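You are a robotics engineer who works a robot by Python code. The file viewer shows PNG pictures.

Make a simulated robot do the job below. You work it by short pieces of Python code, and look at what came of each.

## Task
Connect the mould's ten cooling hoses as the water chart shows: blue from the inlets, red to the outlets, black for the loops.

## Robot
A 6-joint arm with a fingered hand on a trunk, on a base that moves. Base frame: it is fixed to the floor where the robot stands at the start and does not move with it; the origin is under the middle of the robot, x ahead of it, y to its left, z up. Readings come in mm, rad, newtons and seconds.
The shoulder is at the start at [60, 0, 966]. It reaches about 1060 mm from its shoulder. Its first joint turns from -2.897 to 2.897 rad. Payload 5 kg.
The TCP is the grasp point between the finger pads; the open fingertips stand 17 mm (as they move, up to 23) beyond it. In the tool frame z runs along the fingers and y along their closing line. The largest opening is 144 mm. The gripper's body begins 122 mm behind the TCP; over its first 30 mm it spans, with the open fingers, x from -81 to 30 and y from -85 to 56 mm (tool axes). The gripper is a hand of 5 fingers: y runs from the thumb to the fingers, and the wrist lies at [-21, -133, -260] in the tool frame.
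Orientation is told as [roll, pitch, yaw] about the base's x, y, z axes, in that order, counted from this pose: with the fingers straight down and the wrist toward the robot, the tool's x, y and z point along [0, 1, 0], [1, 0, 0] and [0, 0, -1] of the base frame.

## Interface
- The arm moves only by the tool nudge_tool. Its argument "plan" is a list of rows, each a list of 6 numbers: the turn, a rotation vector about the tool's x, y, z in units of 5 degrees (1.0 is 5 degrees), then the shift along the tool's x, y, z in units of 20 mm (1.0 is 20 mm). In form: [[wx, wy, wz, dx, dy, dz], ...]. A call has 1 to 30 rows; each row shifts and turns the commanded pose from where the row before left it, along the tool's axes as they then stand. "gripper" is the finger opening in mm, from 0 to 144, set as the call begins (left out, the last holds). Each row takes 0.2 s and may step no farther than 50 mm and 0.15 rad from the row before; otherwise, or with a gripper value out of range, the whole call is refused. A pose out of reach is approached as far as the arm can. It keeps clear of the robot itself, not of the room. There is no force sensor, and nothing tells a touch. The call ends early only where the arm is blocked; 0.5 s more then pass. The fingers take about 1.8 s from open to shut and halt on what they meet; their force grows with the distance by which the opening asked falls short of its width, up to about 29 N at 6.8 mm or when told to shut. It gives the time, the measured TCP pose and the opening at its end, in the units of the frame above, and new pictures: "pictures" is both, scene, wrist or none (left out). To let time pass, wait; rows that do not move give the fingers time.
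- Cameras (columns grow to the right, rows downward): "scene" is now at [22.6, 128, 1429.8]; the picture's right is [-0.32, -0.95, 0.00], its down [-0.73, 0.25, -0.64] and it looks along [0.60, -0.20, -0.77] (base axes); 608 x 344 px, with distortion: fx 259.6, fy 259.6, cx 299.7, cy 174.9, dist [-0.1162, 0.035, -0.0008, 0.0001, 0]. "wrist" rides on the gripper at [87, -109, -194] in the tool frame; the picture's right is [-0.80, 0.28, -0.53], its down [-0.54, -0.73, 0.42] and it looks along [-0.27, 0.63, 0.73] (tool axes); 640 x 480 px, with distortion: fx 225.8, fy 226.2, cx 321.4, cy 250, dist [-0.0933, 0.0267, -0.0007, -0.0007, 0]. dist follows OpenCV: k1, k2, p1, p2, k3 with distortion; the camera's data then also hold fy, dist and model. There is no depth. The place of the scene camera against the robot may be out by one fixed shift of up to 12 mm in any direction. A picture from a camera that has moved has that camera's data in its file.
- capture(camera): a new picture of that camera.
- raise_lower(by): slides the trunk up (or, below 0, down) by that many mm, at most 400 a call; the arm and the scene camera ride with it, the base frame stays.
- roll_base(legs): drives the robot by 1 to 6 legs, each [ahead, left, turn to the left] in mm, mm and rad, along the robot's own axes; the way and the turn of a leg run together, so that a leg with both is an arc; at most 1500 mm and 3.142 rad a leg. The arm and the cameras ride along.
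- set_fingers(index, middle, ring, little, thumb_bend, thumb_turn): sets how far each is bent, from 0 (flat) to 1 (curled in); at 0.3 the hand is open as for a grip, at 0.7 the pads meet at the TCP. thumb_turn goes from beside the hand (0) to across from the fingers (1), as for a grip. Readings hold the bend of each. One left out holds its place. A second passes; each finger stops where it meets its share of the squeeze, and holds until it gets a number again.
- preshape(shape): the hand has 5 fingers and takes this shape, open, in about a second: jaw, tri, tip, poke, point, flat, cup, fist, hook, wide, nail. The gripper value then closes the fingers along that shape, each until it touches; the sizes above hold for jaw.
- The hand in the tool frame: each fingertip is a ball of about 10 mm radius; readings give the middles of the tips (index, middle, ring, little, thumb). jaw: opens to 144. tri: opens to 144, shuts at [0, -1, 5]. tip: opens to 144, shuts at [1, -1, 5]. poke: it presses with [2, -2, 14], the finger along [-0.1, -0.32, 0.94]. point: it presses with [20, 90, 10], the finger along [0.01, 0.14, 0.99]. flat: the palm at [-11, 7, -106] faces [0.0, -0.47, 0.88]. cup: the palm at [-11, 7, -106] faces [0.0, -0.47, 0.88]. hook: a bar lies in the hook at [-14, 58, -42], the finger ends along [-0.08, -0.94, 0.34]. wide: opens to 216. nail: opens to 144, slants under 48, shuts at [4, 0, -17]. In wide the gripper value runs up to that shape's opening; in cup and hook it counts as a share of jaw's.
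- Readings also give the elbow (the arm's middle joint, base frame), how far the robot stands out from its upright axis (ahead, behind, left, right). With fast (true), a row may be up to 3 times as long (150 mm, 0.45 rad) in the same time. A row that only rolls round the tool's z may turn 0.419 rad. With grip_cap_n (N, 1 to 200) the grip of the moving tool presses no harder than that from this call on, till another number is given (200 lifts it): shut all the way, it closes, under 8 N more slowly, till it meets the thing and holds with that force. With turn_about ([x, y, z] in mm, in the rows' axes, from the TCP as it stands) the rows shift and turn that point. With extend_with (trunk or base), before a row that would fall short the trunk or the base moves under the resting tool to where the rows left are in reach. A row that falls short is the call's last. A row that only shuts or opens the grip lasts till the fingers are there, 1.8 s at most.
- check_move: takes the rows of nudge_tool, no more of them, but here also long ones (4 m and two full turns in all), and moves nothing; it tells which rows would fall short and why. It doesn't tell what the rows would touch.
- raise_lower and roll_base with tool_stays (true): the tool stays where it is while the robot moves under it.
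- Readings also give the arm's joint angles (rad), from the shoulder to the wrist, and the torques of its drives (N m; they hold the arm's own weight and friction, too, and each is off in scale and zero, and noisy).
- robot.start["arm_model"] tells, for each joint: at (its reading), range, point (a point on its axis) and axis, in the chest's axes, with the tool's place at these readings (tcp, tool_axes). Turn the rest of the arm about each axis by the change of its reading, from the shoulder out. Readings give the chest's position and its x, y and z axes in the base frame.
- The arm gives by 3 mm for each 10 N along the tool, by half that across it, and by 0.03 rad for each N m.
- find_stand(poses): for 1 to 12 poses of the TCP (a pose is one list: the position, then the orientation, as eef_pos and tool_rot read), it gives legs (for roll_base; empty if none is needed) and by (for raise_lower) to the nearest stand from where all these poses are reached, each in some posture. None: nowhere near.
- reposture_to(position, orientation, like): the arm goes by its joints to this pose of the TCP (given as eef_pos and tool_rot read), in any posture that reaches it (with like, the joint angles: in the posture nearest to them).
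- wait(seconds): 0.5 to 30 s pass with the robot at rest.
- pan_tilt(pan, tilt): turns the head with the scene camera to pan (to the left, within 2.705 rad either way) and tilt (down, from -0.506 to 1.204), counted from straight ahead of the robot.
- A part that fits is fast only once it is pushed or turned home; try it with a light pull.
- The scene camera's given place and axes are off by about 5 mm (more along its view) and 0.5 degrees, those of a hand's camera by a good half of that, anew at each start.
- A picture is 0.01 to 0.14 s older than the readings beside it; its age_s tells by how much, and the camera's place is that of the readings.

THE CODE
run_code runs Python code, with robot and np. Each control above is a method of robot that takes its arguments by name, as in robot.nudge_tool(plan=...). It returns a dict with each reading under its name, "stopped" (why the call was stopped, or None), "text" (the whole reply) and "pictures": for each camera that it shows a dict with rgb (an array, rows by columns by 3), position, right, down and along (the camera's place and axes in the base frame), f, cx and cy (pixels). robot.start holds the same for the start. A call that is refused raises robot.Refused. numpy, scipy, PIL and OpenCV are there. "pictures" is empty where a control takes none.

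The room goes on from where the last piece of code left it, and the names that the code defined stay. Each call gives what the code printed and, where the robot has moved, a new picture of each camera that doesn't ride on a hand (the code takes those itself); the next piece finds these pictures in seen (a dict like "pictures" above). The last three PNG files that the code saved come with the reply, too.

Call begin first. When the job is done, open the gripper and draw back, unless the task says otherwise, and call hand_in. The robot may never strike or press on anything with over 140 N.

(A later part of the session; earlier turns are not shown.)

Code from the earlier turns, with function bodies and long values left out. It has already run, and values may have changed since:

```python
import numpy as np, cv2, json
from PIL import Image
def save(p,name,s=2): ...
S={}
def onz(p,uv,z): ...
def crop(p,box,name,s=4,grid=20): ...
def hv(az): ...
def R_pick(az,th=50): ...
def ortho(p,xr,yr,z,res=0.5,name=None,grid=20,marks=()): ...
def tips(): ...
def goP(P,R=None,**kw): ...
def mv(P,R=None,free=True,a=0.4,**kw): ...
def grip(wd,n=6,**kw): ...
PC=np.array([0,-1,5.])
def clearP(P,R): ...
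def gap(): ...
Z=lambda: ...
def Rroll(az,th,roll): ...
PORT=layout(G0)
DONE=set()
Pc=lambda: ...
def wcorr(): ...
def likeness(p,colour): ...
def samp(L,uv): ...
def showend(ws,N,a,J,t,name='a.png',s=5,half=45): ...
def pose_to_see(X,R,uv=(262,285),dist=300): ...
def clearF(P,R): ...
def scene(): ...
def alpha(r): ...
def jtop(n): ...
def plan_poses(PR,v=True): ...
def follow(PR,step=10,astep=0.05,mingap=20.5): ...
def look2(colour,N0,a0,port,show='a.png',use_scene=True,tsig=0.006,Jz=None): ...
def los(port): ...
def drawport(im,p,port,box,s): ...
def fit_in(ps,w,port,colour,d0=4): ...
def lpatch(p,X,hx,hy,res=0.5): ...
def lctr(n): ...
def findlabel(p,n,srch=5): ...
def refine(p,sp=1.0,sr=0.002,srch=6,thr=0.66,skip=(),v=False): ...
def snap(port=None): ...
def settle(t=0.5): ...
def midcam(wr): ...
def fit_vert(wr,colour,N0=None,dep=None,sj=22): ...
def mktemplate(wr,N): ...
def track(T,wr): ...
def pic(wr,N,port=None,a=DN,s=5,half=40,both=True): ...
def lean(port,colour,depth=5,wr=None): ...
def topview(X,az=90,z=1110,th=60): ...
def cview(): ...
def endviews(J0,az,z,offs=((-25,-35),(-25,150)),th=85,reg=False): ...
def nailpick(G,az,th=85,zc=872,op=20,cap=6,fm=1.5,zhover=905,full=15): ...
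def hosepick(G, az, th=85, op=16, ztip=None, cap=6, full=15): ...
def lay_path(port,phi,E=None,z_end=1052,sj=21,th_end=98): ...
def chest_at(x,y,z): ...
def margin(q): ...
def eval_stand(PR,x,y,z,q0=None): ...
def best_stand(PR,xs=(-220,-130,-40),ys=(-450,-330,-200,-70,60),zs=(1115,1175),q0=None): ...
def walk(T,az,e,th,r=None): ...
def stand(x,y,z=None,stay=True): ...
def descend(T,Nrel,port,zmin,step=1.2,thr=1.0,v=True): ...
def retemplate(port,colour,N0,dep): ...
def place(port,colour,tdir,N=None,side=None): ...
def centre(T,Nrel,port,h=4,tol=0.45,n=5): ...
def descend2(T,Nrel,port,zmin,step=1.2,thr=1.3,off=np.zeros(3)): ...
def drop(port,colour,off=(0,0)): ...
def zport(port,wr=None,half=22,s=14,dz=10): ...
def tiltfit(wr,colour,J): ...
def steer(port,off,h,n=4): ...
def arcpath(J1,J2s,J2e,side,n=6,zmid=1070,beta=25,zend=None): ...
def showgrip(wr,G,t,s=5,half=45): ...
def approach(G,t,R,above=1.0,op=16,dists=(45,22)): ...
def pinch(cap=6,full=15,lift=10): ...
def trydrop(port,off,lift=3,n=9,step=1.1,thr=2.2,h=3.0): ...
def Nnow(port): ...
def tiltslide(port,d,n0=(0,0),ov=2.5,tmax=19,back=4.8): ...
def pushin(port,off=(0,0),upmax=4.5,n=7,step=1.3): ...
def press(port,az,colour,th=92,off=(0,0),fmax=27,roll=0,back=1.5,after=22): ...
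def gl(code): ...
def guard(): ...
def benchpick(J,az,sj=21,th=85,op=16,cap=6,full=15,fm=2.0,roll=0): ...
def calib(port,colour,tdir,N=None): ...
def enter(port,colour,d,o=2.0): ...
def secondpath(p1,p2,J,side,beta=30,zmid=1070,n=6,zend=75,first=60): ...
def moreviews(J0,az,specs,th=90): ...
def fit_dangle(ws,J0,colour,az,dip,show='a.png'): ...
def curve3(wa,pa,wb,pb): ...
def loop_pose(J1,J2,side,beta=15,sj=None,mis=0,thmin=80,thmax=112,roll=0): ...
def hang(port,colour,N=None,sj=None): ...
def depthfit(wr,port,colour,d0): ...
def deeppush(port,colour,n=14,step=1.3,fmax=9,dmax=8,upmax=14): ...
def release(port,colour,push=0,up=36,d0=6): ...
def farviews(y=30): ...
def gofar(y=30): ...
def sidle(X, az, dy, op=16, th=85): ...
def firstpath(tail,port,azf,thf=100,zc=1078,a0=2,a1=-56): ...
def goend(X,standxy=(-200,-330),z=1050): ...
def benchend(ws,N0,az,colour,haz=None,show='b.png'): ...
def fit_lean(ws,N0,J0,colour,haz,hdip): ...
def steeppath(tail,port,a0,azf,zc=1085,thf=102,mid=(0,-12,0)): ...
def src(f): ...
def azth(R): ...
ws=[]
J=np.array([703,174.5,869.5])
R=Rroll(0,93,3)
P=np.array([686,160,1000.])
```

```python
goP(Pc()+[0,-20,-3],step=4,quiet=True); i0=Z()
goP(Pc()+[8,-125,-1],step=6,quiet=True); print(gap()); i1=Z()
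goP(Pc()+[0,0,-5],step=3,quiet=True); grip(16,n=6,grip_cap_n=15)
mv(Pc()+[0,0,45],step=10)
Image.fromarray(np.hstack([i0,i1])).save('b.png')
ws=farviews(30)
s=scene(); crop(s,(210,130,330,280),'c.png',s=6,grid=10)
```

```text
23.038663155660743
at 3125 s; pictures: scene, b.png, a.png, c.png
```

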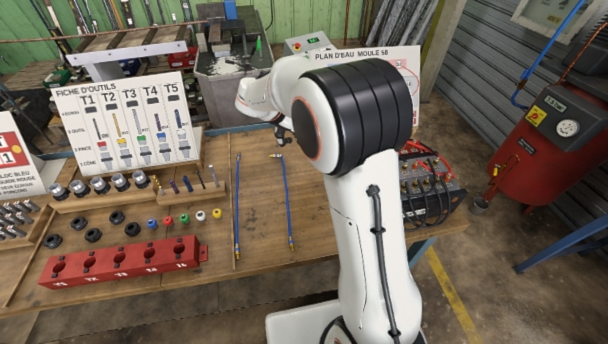

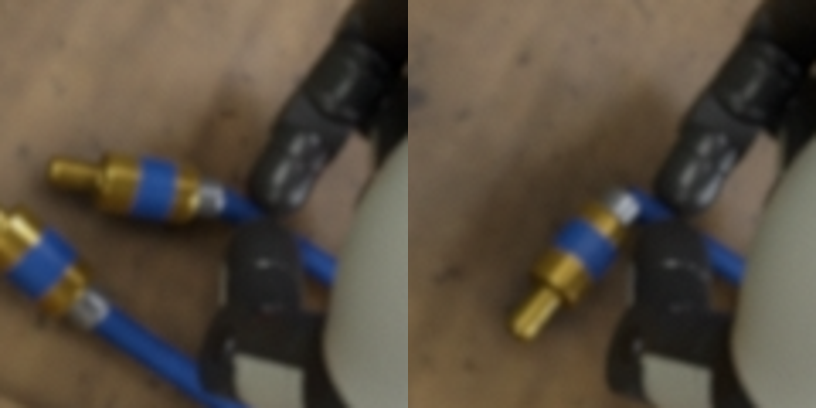

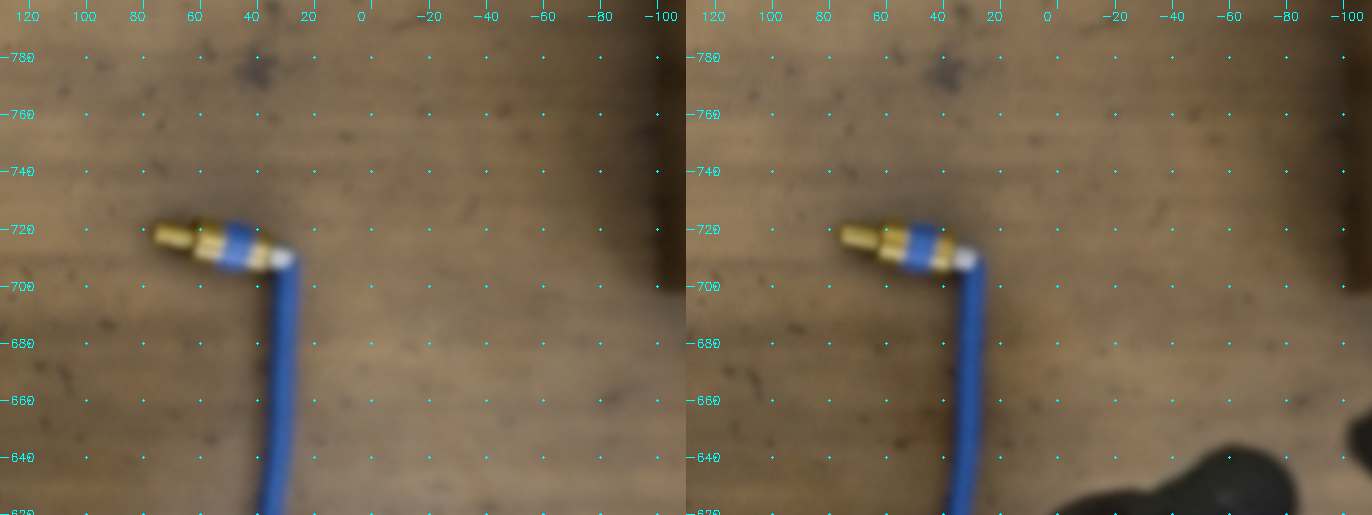

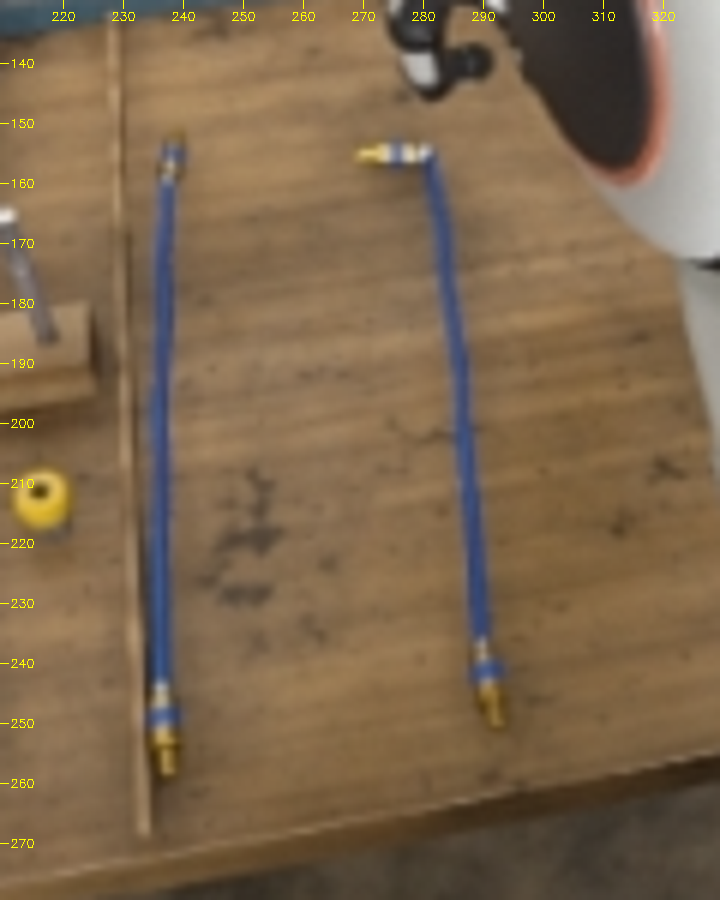

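```python
J,t,az=benchend(ws,(718,75),80,'blue',haz=-3)
tail=onz(s,(289.5,236),869.5); print(tail)
S['sj']=17
benchpick(J,az,sj=17,full=11,roll=-3,fm=2.5)
print(tips()[0]-PC, tips()[4]-PC)
```

```text
N [719.77  76.32 869.5 ] az 76.9 e 0.18 J [708.85  29.57 869.5 ] hose az -1.2 dip -4.9 [-0.25  0.37 -0.35] sc 0.81
[363.55  58.95 869.5 ]
876:876.5/0.9N 875:875.9/0.8N 874:873.9/-0.0N 873:873.0/0.7N 872:872.2/0.0N 871:870.3/1.1N 870:871.6/2.6N
z 871.7 gap 26.2 26.2 -> 24.2
[ 2.  11.3  2.2] [  0.4 -12.7  -0.5]
at 3141 s; pictures: scene, b.png, a.png
```

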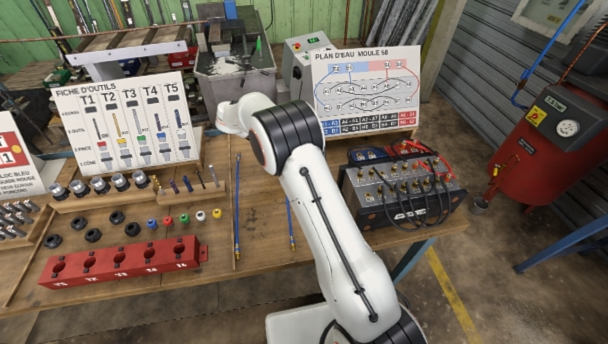

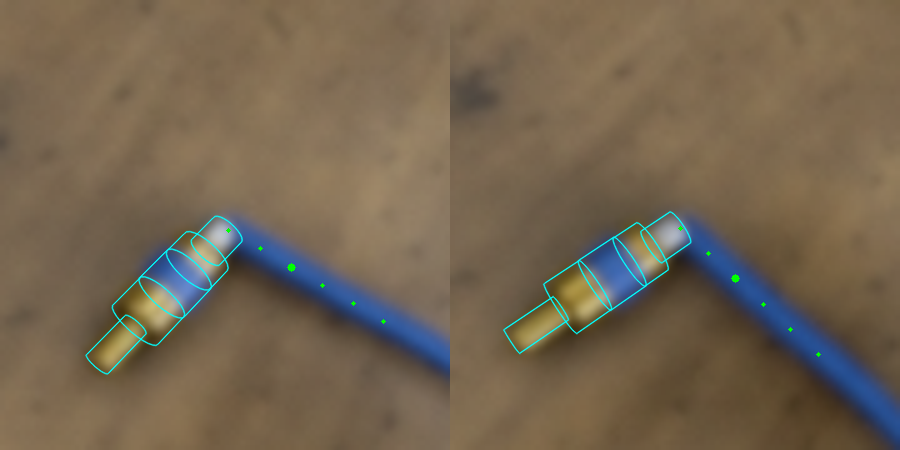

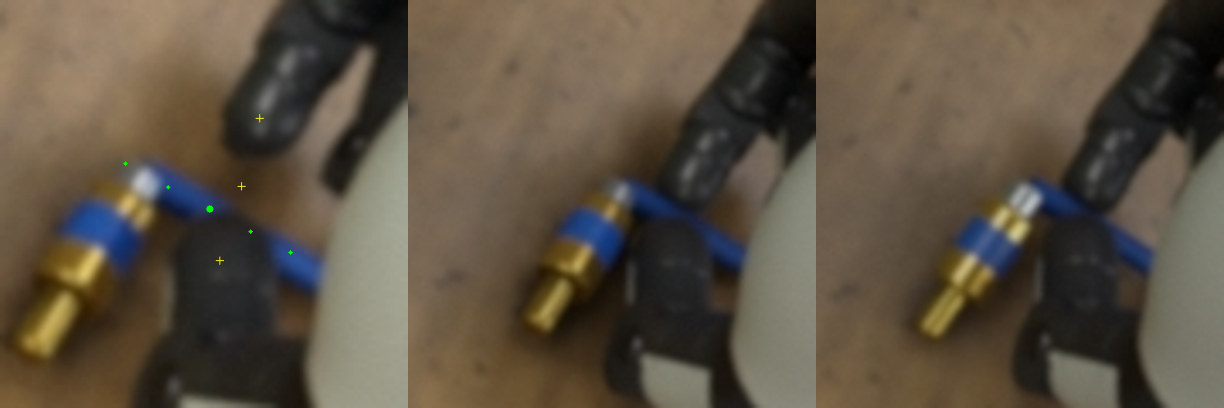

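```python
PR=steeppath(tail,'A3',az,-77,zc=1092)
plan_poses(PR)
grip(0,n=3,grip_cap_n=12); print(gap())
follow(PR)
print(gap())
mv(PR[-1][0]+[0,0,-30],R_pick(-77,104),step=6)
settle(3)
s=scene(); save(s,'a.png',2)
N=hang('A3','blue')
```

```text
[682.  69. 920.] [-0.37  0.75  1.38 -1.12  1.45  1.85] 0.000 0.06 (76.8, 'bench', 'thumb') (np.float64(47.1), 'bench')
[ 658.   68. 1000.] [-0.39  0.55  1.51 -1.14  1.48  1.86] 0.000 0.07 (121.3, 'drills', 'thumb') (np.float64(127.6), 'bench')
[ 619.    8. 1059.] [-0.33  0.4   1.6  -1.18  1.61  1.94] 0.000 0.04 (149.0, 'wchart', 'idx') (np.float64(152.6), 'wstand')
[ 586.  -40. 1081.] [-0.27  0.35  1.61 -1.2   1.77  1.97] 0.000 0.05 (143.6, 'plateB', 'idx') (np.float64(127.3), 'plateB')
[ 533. -110. 1085.] [-0.13  0.34  1.61 -1.19  1.97  2.02] 0.000 0.05 (133.9, 'plateB', 'idx') (np.float64(101.4), 'plateB')
[ 484. -150. 1087.] [ 0.01  0.32  1.61 -1.15  2.13  1.96] 0.000 0.05 (133.9, 'plateB', 'thumb') (np.float64(103.0), 'mould')
[ 475. -208. 1089.] [ 0.2   0.41  1.46 -1.17  2.31  1.71] 0.000 0.09 (135.4, 'plateB', 'thumb') (np.float64(105.5), 'mould')
[ 466. -242. 1092.] [ 0.35  0.51  1.31 -1.24  2.57  1.44] 0.000 0.10 (136.7, 'mould', 'thumb') (np.float64(107.9), 'mould')
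19 None
22.379008020911023
22.627637967759693
marks 2 nose [ 1.46  0.15 35.49] e 0.19 swivel-tips [  3.78 -16.14  -6.8 ] tilt [-0.21 -0.92  0.01] cam [130.11 -77.5  243.49] gap 22.6
at 3164 s; pictures: scene, a.png, b.png
```

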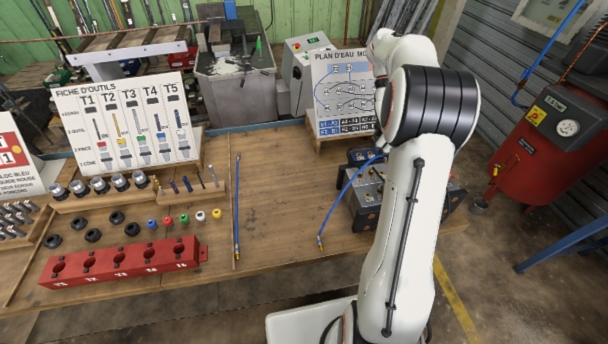

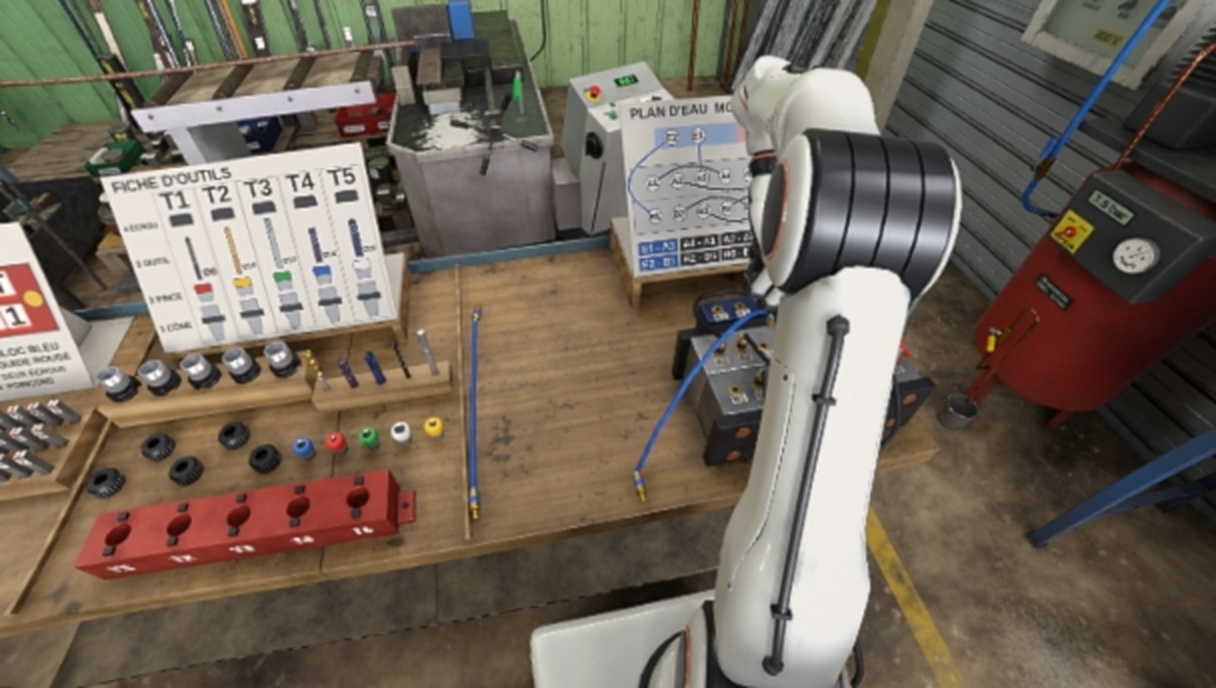

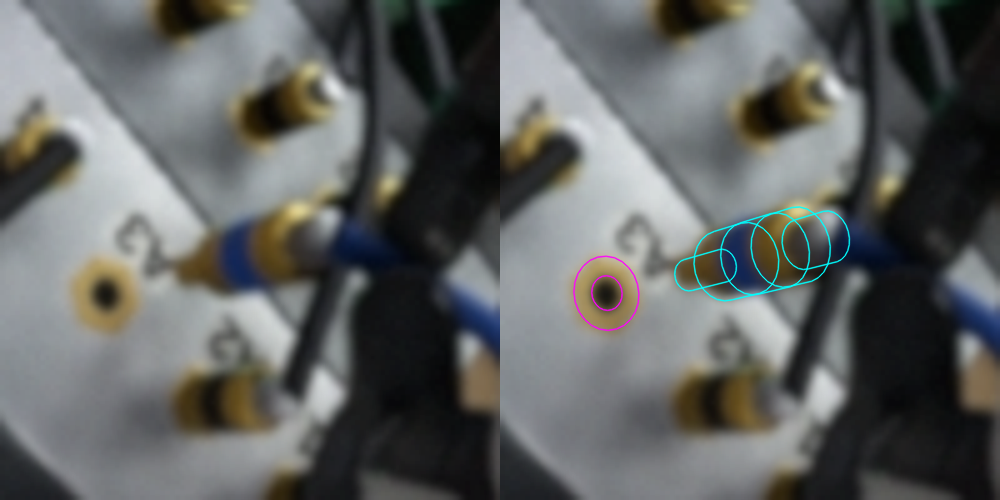

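```python
calib('A3','blue',(12,-2),N)
dep=enter('A3','blue',(0.9,-0.43),o=0.8)
print(dep)
```

```text
marks 2 at [11.99 -0.04  7.57] e 0.17 swivel-tips [  3.77 -16.07  -6.9 ] gap 22.6
   6.5:-0.3/0.6 5.1:0.3/-0.7 3.4:-0.6/0.5 3.8:-0.5/0.5 1.4:-0.0/0.3 0.7:-0.2/-0.6 -0.8:-0.2/0.4 -1.6:-0.2/-0.1 -4.0:0.8/0.9
touch at -2.9
steer [13.32 -2.32  5.98] 0
steer [ 1.43 -0.14  3.39] 3
   2.4:0.2/0.7 0.9:-0.7/1.0 -0.5:-0.4/0.8 -1.5:-0.5/0.8 -2.4:0.1/0.9 -3.7:0.6/0.8 -4.2:0.9/0.7 -4.6:1.7/0.8
A3 first depth 3.0 xy [ 0.62 -0.33]
2.9901859698214226
at 3191 s; pictures: scene, b.png
```

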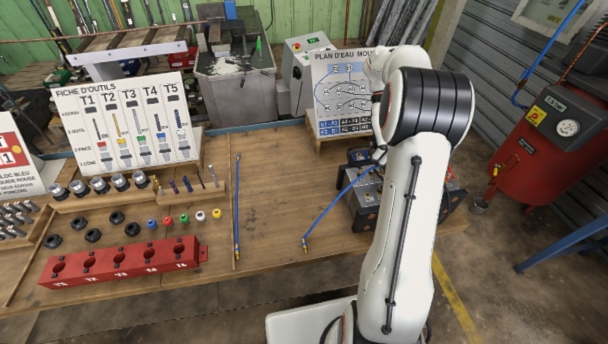

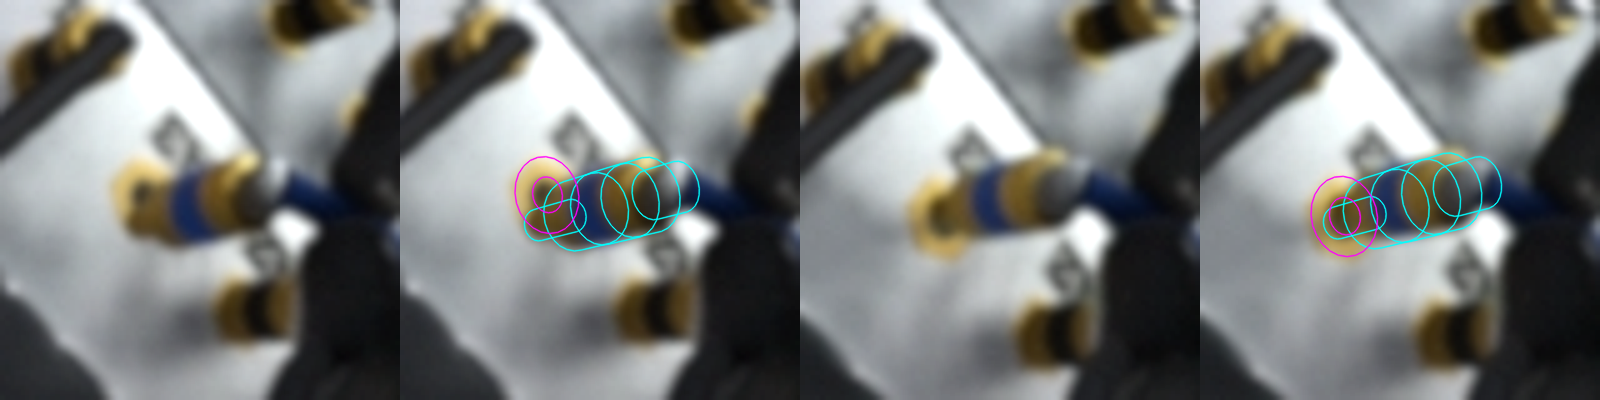

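```python
wr=snap('A3'); print(depthfit(wr,'A3','blue',3))
i0=zport('A3',wr,half=24,s=14,dz=16)[0]
Image.fromarray(i0).save('a.png')
print(src(deeppush))
```

```text
(np.float64(3.9446401754314335), np.float64(0.742947715724648), 0.20266051590442657)

 settle + NULL call0 tq + NULL call0 =>t0 Nnow + NULL port call1 unpack_sequence2 =>N, wr 3.0 =>d build_list0 =>ims gap + NULL call0 =>g0 
 range + NULL n call1 get_iter for_iterto L3 =>k 
 np clip + NULL|self N None 2 binary_slice -1.5 1.5 call3 0.4 * =>e goP + NULL Pc + NULL call0 e 0 binary_subscr unary_negative e 1 binary_subscr unary_negative step unary_negative build_list3 + True ('quiet',) call_kw2 f3 + NULL t0 call1 =>F Nnow + NULL port call1 unpack_sequence2 =>N, wr depthfit + NULL wr, port colour, d call4 unpack_sequence3 =>d =>ac =>er midcam + NULL wr call1 0 binary_subscr PORT port binary_subscr - =>m 
 print + NULL 'N' N 'depth %.1f ac %.1f e %.2f' d ac er build_tuple3 % 'tips' m 'F' np round + NULL|self F 1 call2 'gap %.1f' gap + NULL call0 % call8 ims append + NULL|self zport + NULL port, wr 32 6 26 ('half', 's', 'dz') call_kw5 0 binary_subscr call1 
 F 2 binary_subscr fmax compare_opbool(>) pop_jump_if_trueto L2 d, dmax compare_opbool(>) pop_jump_if_trueto L2 gap + NULL call0 min + NULL 20.5 g0 1 - call2 compare_opbool(<) pop_jump_if_trueto L2 N 2 binary_subscr unary_negative d - upmax compare_opbool(>) pop_jump_if_trueto L2 np hypot + NULL|self F 0 binary_subscr F 1 binary_subscr call2 6 compare_opbool(>) pop_jump_if_trueto L2 jump_backwardto L1 jump_forwardto L4 
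 end_for 
 np unique + NULL|self np linspace + NULL|self 0 len + NULL ims call1 1 - 4 call3 astype + NULL|self int call1 call1 get_iter i swap2 build_list0 swap2 get_iter for_iterto L6 =>i ims i binary_subscr list_append2 jump_backwardto L5 end_for =>ims =>i Image fromarray + NULL|self np hstack + NULL|self ims call1 call1 save + NULL|self 'a.png' call1 d return_value 
 swap2 
 swap2 =>i reraise0
at 3191 s; pictures: a.png
```

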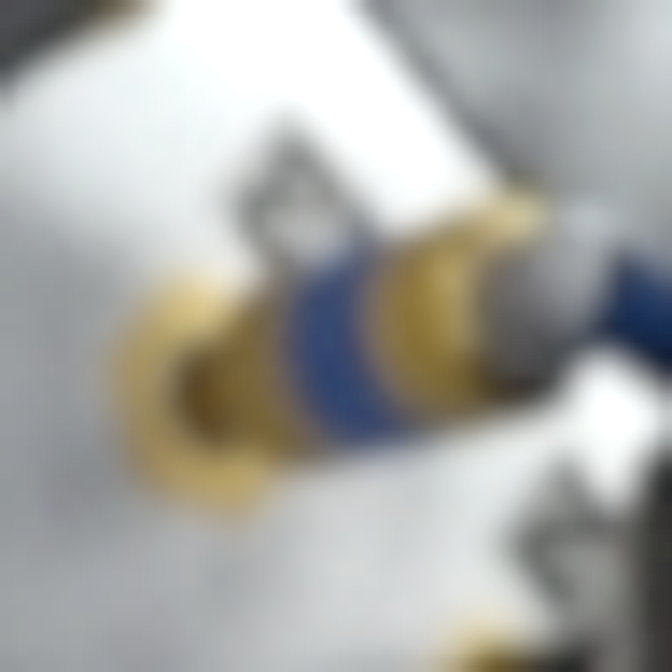

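```python
r=deeppush('A3','blue',n=11,fmax=7,dmax=7.8,upmax=9)
print(r)
```

```text
N [ 0.08 -0.09 -6.19] depth 4.4 ac 0.8 e 0.21 tips [-5.08 16.35 46.  ] F [-0.4 -0.3  0.5] gap 23.4
N [ 0.13 -0.16 -7.96] depth 5.1 ac 0.8 e 0.21 tips [-4.88 16.19 44.32] F [-0.5 -0.3  1.6] gap 23.5
N [ 0.29  1.15 -8.86] depth 5.0 ac 0.9 e 0.21 tips [-5.02 16.61 43.13] F [-0.7  0.   1.3] gap 23.5
N [ 0.72  0.69 -9.07] depth 5.7 ac 0.8 e 0.21 tips [-4.59 16.14 42.92] F [-0.1 -0.   2.5] gap 23.5
N [  0.34   0.56 -10.3 ] depth 6.9 ac 0.7 e 0.22 tips [-4.56 16.14 41.41] F [-0.2  0.3  5.1] gap 23.5
N [ -0.16   0.39 -10.48] depth 6.6 ac -0.2 e 0.21 tips [-5.09 15.79 41.15] F [-0.5  0.3  5.2] gap 23.5
N [  0.25  -0.1  -13.06] depth 9.1 ac -0.2 e 0.20 tips [-4.83 15.64 38.91] F [0.9 0.5 4.6] gap 23.5
9.131924883406622
at 3196 s; pictures: scene, a.png
```

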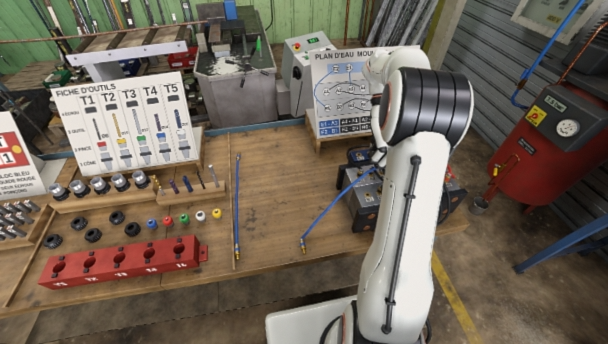

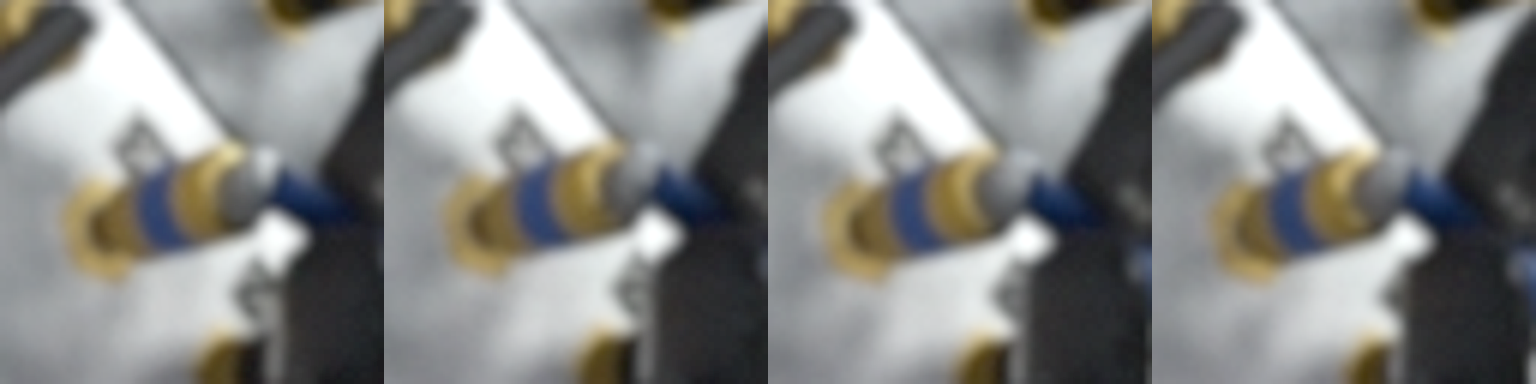

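```python
top=release('A3','blue',push=1.0,d0=9)
print(top)
```

```text
depth/ac/e [ 8.31 -0.84  0.21]
lean: top at [-1.46  0.15 38.97] e 0.20
[-1.46  0.15]
at 3211 s; pictures: scene, a.png
```

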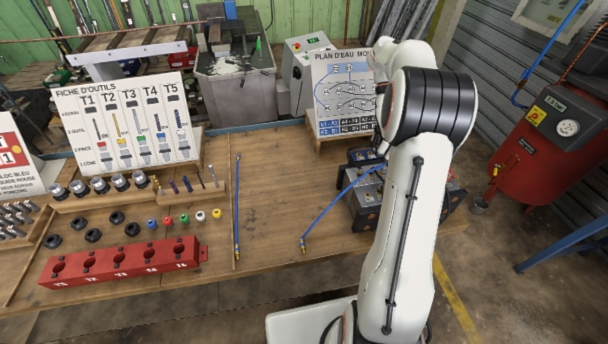

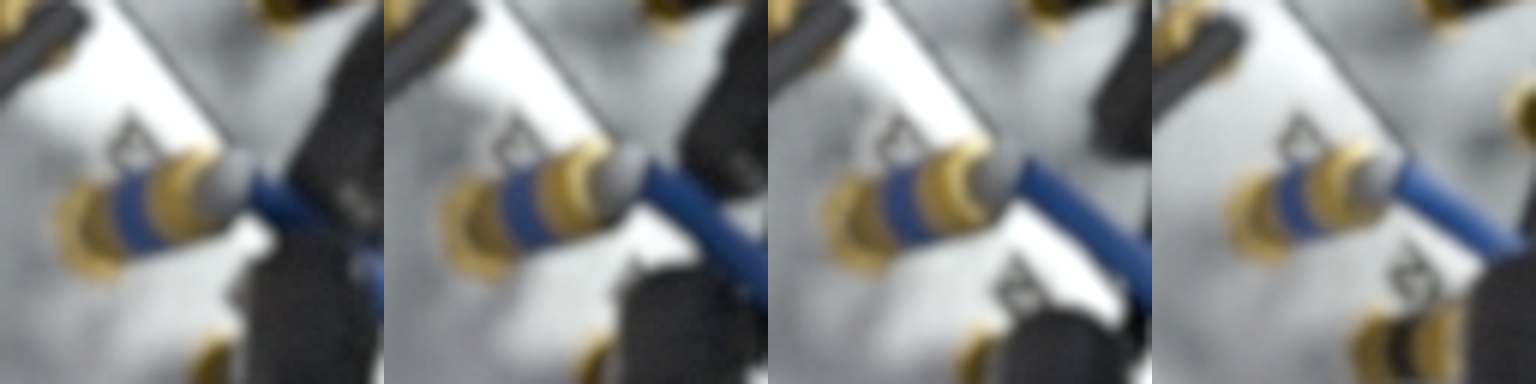

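```python
r=press('A3',-77,'blue',off=top*0.6,fmax=30)
print(r)
```

```text
A3 press 58.6/0 56.5/-1 53.4/-1 52.1/-0 50.8/1 51.4/4 50.7/7 49.5/9 48.8/10 47.9/14 46.0/17 43.3/14 42.7/15 42.5/20 40.8/23 40.7/26 43.0/31 F [-0.91  3.21 31.31] xy [-0.07  1.34] gap 14.7
A3 depth 15.5 e 0.17
15.538565422000298
at 3231 s; pictures: scene, a.png
```

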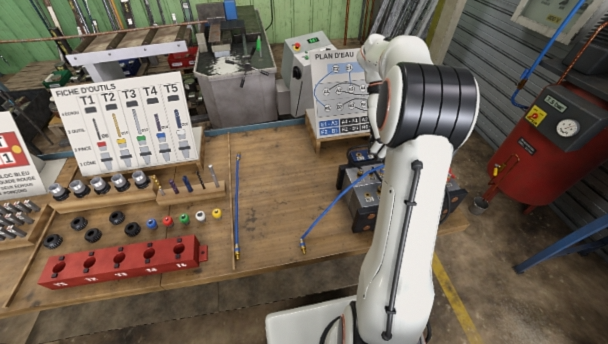

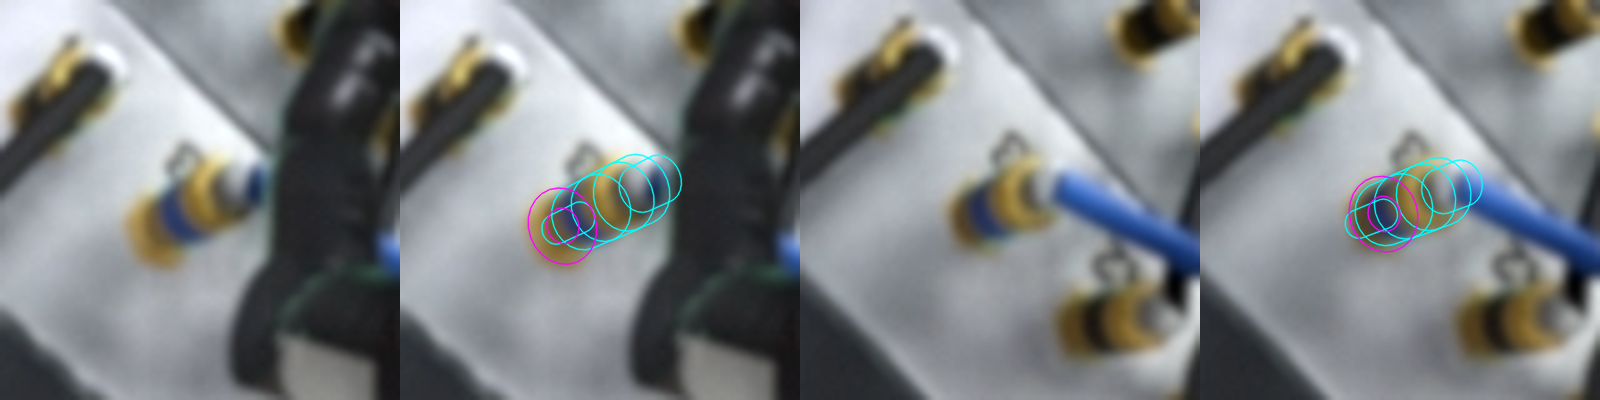

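```python
DONE.add('A3')
s=scene(); X=onz(s,(302,238),870); print(X)
mv(Pc()+[10,20,70],R_pick(-70,92))
w1,s=goend((X[0],X[1],885),standxy=(-205,-330),z=1020)
save(w1,'a.png',2); save(s,'b.png',2)
```

```text
[350.67  22.08 870.  ]
stand [-201.1, -329.3, -0.0] [-198.5, -330.0, 1111.5] [-0.28  0.47  1.28 -1.27  2.04  1.39]
at 3253 s; pictures: scene, a.png, b.png
```

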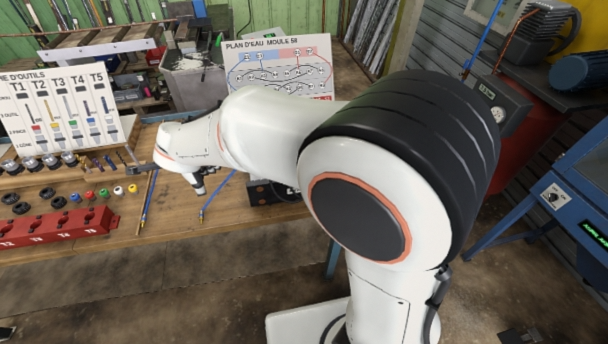

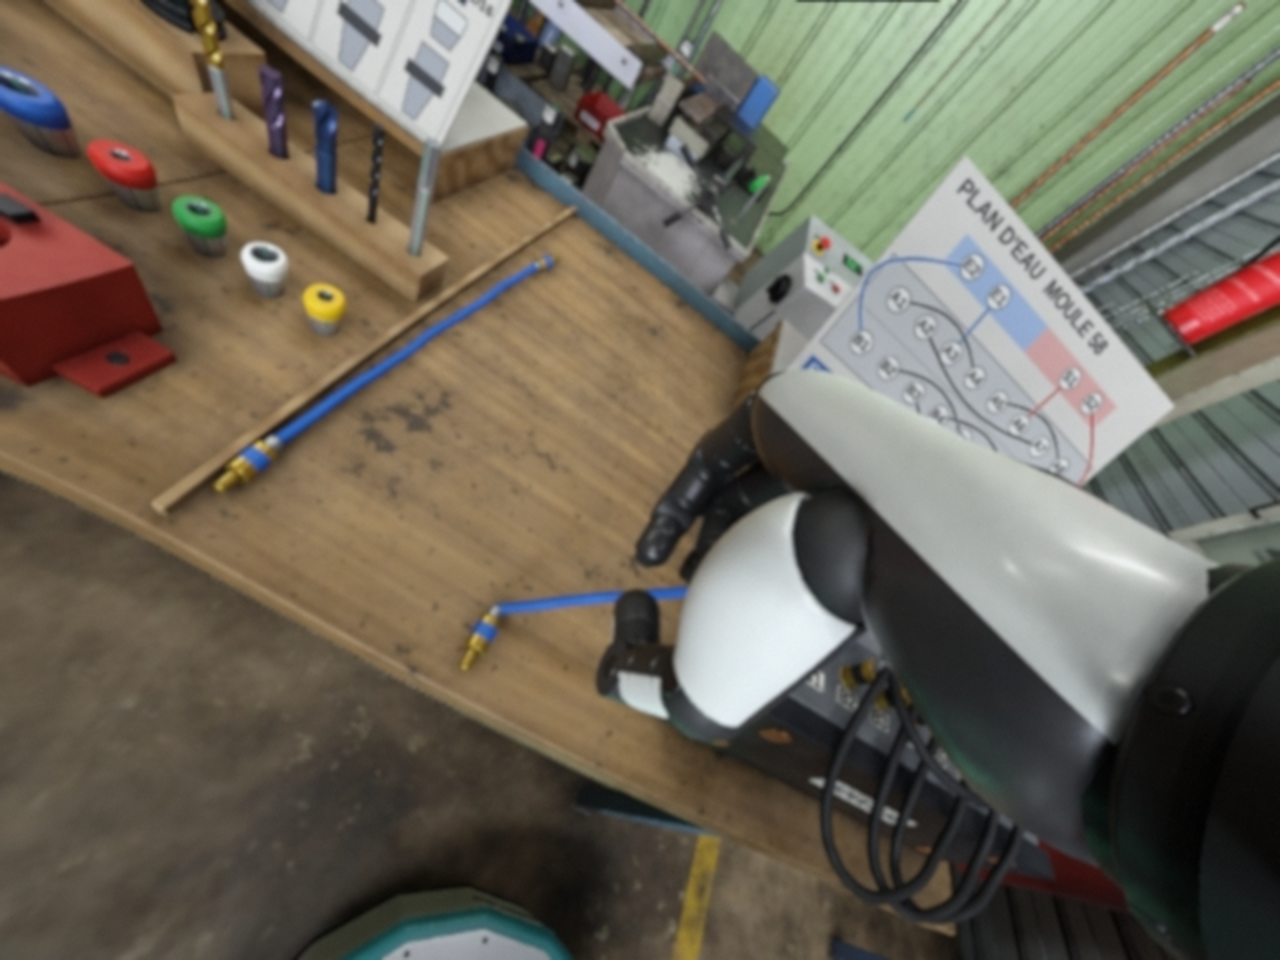

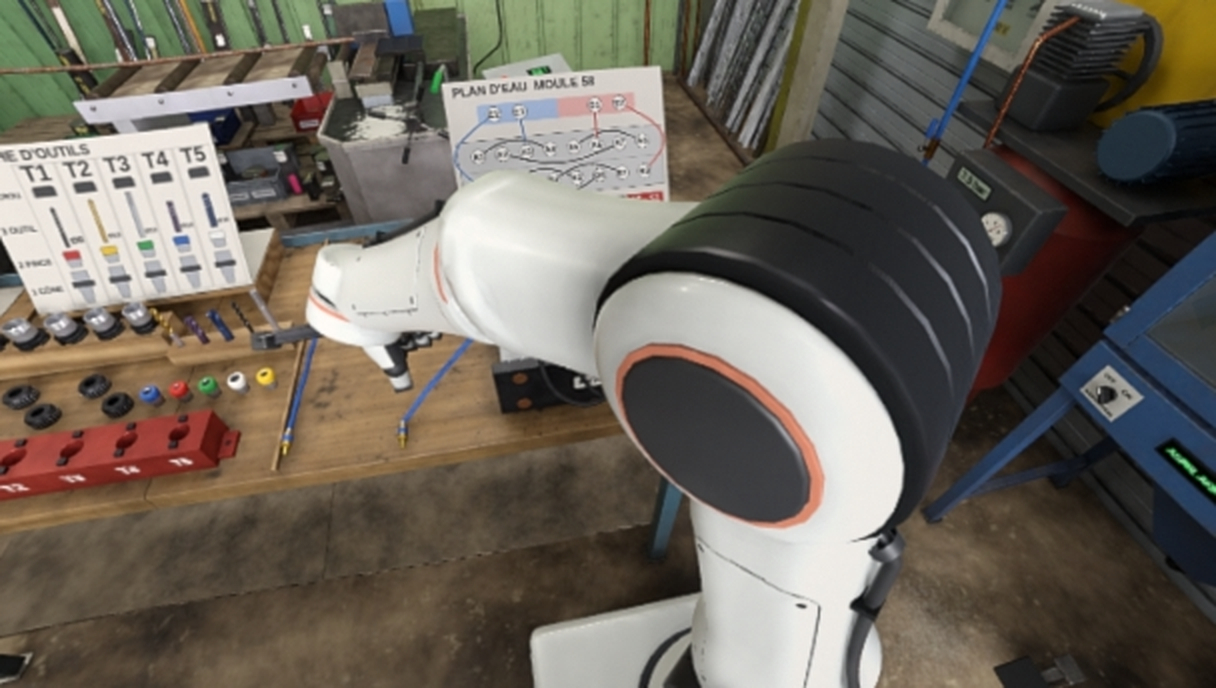

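```python
J0=onz(w1,(249,304),871); N0=onz(w1,(232,333.5),866); print(J0,N0,np.linalg.norm(J0-N0))
ws=[w1]+moreviews(J0,112,((-30,110,975),(0,10,950)))
r=fit_lean(ws,N0,J0,'blue',114,30); print(r)
J,t,az,dip=r
L=secondpath('A3','E1',J,-1,beta=32,zmid=1085,first=70)
for l in L: print(l[0],azth(l[1]),l[2:])
print(src(arcpath)); print(src(loop_pose))
```

```text
[348.02  25.63 871.  ] [302.56  24.89 866.  ] 45.73877649648759
marks 0
marks 1
fit N [300.14  26.77 871.66] az -182.1 dip -0.6 e 0.16
J [348.11  25.05 871.12] hose az 117.1 dip 37.5 off [-0.07  0.54 -0.18] sc 0.67 at edge [ 438.47 -151.   1023.37]
(array([348.04,  25.59, 870.94]), array([-0.36,  0.71, -0.61]), np.float64(117.117024663047), np.float64(37.53653503428431))
[355.83  16.31 979.73] (np.float64(130.0), np.float64(112.0), np.float64(0.0)) (np.float64(130.01832176793872), np.float64(42.74240462073073))
[ 359.56   14.51 1075.87] (np.float64(136.1), np.float64(106.8), np.float64(-0.0)) (np.float64(136.1217458786299), np.float64(16.80770184416065))
[ 459.57    2.29 1089.71] (np.float64(137.0), np.float64(102.7), np.float64(0.0)) (np.float64(136.98031888853683), np.float64(12.687572774843435))
[ 536.49  -41.11 1091.2 ] (np.float64(128.9), np.float64(108.0), np.float64(0.0)) (np.float64(128.94378290726053), np.float64(17.973227408265295))
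[ 584.71 -102.75 1092.31] (np.float64(119.2), np.float64(112.0), np.float64(0.0)) (np.float64(119.2169181373539), np.float64(22.04783629480162))
[ 601.92 -169.35 1093.22] (np.float64(107.9), np.float64(112.0), np.float64(0.0)) (np.float64(107.94385580958108), np.float64(25.4049093043957))
[ 590.85 -228.26 1093.99] (np.float64(94.7), np.float64(112.0), np.float64(-0.0)) (np.float64(94.66658666096204), np.float64(28.327563641614578))
[ 562.68 -268.92 1057.01] (np.float64(94.9), np.float64(112.0), np.float64(0.0)) (np.float64(94.89681570339243), np.float64(35.119858185197394))

 np arctan2 J2s, J1 - 1 None -1 build_slice3 binary_subscr call_function_ex0 =>a0 np arctan2 J2e, J1 - 1 None -1 build_slice3 binary_subscr call_function_ex0 =>a1, a1 a0 - np pi + 2 np pi * % np pi - =>da 
 np linalg norm + NULL|self J2s, J1 - None 2 binary_slice call1 =>r0 np linalg norm + NULL|self J2e, J1 - None 2 binary_slice call1 =>r1 build_list0 =>out 
 np linspace + NULL|self 0 1 n 1 + call3 1 None binary_slice get_iter for_iterto L5 =>u 
 a0, u da * + =>a, r0 r1, r0 - u * + =>r J1 r np array + NULL|self np cos + NULL|self a call1 np sin + NULL|self a call1 0 build_list3 call1 * + =>J2 u 1 compare_opbool(<) pop_jump_if_trueto L2 zend pop_jump_if_not_noneto L3 zmid jump_forwardto L4 zend J2 2 => 
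 out append + NULL|self loop_pose + NULL J1 J2 side, beta ('beta',) call_kw4 call1 jump_backwardto L1 
 end_for 
 out return_value

 sj pop_jump_if_not_noneto L1 S get + NULL|self 'sj' 20 call2 jump_forwardto L2 sj =>sj 
 J2, J1 - =>c np linalg norm + NULL|self c call1 =>r, c r / =>c alpha + NULL r call1 =>al np cross + NULL|self build_list0 (0, 0, 1.0) list_extend1 c call2 =>left, left np linalg norm + NULL|self left call1 /= =>left np cross + NULL|self c, left call2 =>up 
 np cos + NULL|self np radians + NULL|self beta call1 call1 side * left * np sin + NULL|self np radians + NULL|self beta call1 call1 up * + =>m 
 np cos + NULL|self al call1 c * np sin + NULL|self al call1 m * - =>t np degrees + NULL|self np arctan2 + NULL|self t 1 binary_subscr t 0 binary_subscr call2 call1 =>az np degrees + NULL|self np arcsin + NULL|self t 2 binary_subscr unary_negative call1 call1 =>dip 
 Rroll + NULL az np clip + NULL|self 90 dip + mis + thmin, thmax call3 roll call3 =>R J2, sj t * - 1 R None None build_slice2 2 build_tuple2 binary_subscr * - R az dip build_tuple4 return_value
at 3256 s; pictures: scene, a.png
```

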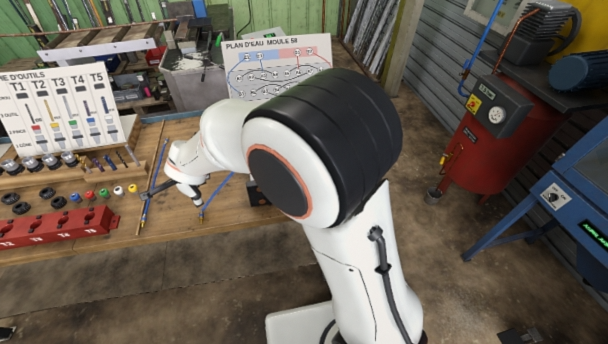

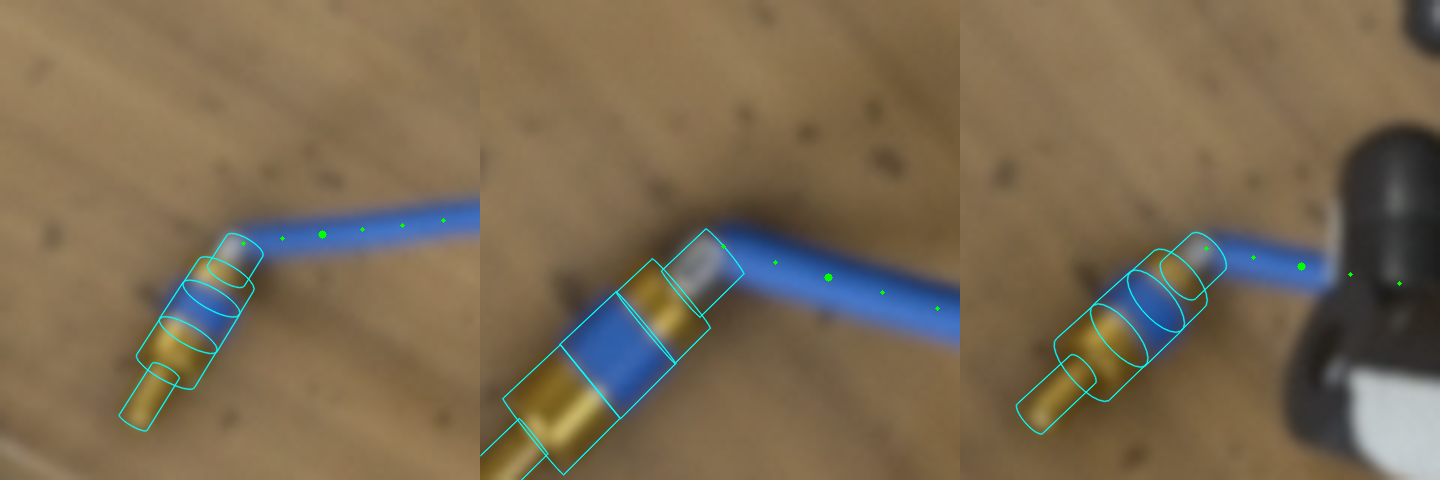

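```python
J=J+np.array([0,0,-1.0])
S['sj']=12.5
G=J-12.5*t; print(G)
R=Rroll(az,116,-3); print(clearP(G,R),clearF(G,R))
Pe=PORT['E1']+np.array([0,0,86.])-11*hv(108)
PR2=[l[:2] for l in L[:4]]+[(np.array([572,-110,1092.]),R_pick(120,110)),(np.array([583,-175,1093.]),R_pick(110,112)),(np.array([575,-230,1090.]),R_pick(104,112)),(Pe,R_pick(108,109))]
plan_poses([(G,R)]+PR2)
Pf=PORT['E1']+np.array([0,0,42.])-12*hv(108)
print(clearP(Pf,R_pick(108,108)),clearF(Pf,R_pick(108,108)))
```

```text
[352.56  16.76 877.55]
((26.7, 'bench', 'thumb'), array([-0.82,  0.49,  2.  , -1.7 ,  0.66,  1.35]), np.float64(0.0)) (np.float64(5.5), 'bench')
[353.  17. 878.] [-0.82  0.49  2.   -1.7   0.66  1.35] 0.000 0.29 (26.7, 'bench', 'thumb') (np.float64(5.5), 'bench')
[356.  16. 980.] [-0.73  0.25  2.   -1.12  0.44  0.65] 0.000 0.24 (116.4, 'plateF', 'thumb') (np.float64(106.6), 'bench')
[ 360.   15. 1076.] [-0.64  0.12  1.9  -0.44  0.52 -0.17] 0.000 0.22 (163.3, 'plateF', 'thumb') (np.float64(151.0), 'plateF')
[ 460.    2. 1090.] [-0.48  0.33  1.59 -0.09  0.64 -0.62] 0.000 0.13 (171.3, 'plateF', 'thumb') (np.float64(162.3), 'mould')
[ 536.  -41. 1091.] [-0.42  0.45  1.41 -0.33  0.67 -0.43] 0.000 0.08 (150.8, 'plateB', 'thumb') (np.float64(131.9), 'plateB')
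[ 572. -110. 1092.] [-0.35  0.48  1.38 -0.47  0.69 -0.29] 0.000 0.05 (135.2, 'plateB', 'thumb') (np.float64(113.4), 'plateB')
[ 583. -175. 1093.] [-0.29  0.47  1.39 -0.65  0.74 -0.1 ] 0.000 0.07 (135.3, 'mould', 'thumb') (np.float64(111.2), 'manifold')
[ 575. -230. 1090.] [-0.23  0.43  1.46 -0.7   0.73 -0.01] 0.000 0.04 (132.3, 'mould', 'thumb') (np.float64(106.2), 'manifold')
[ 565. -266. 1057.] [-0.13  0.4   1.58 -0.46  0.56 -0.2 ] 0.000 0.13 (100.5, 'mould', 'thumb') (np.float64(73.2), 'manifold')
23 None
((56.7, 'mould', 'thumb'), array([-0.12,  0.45,  1.62, -0.45,  0.46, -0.14]), np.float64(0.0)) (np.float64(29.2), 'manifold')
at 3256 s; pictures: scene
```

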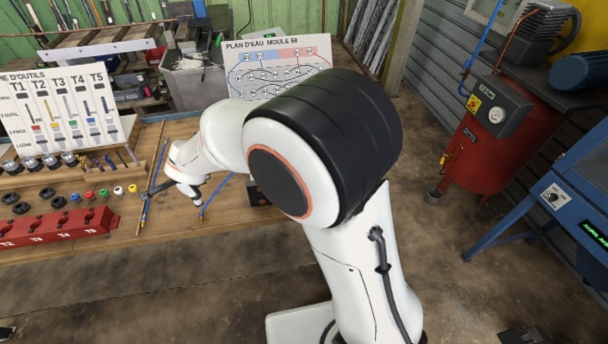

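```python
approach(G,t,R,above=-2.5)
```

```text
((26.7, 'bench', 'thumb'), array([-0.82,  0.49,  2.  , -1.7 ,  0.66,  1.35]), np.float64(0.0)) (np.float64(5.5), 'bench')
45 marks 0 err(tool) [-0.62 -1.22 -1.6 ]
22 marks 0 err(tool) [-0.24 -0.84 -1.05]
-2.5 marks 0 err(tool) [-0.76 -1.84 -2.91]
at 3261 s; pictures: scene, a.png
```

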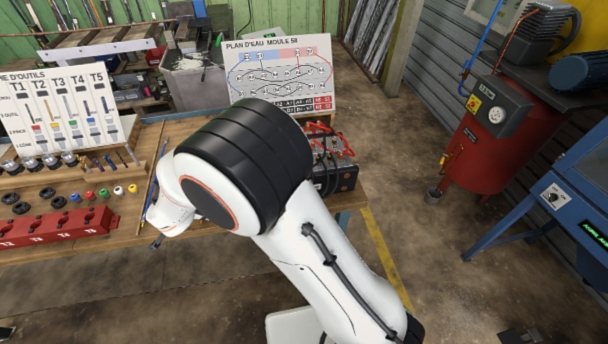

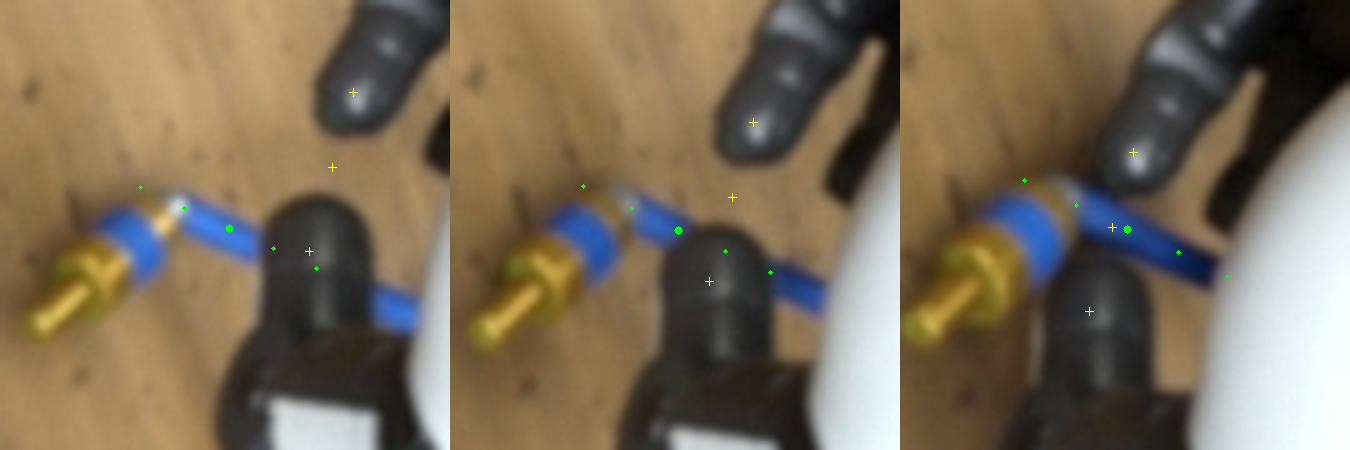

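```python
goP(Pc()-1.0*R[:,2],quiet=True)
pinch()
```

```text
gap 25.9 -> 25.6
at 3268 s; pictures: scene, a.png
```

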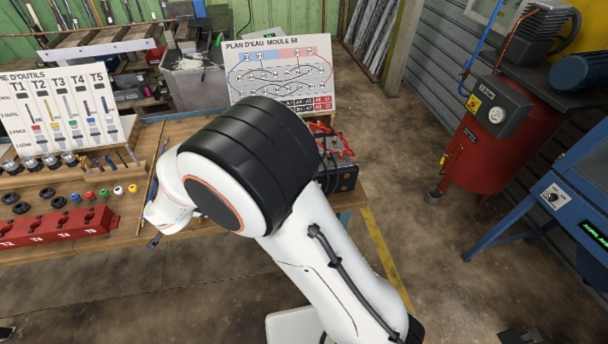

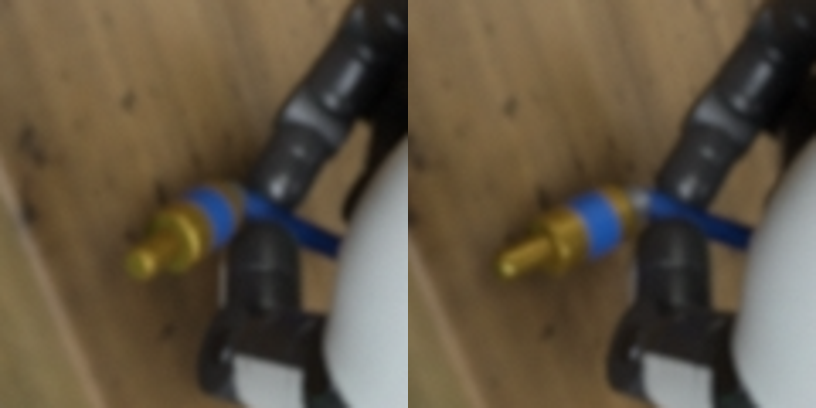

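```python
follow(PR2[:5],astep=0.04)
print(gap())
s=scene(); crop(s,(170,80,370,210),'a.png',s=6,grid=20)
w=cview(); save(w,'b.png',2)
```

```text
24.357545032289277
at 3282 s; pictures: scene, a.png, b.png
```

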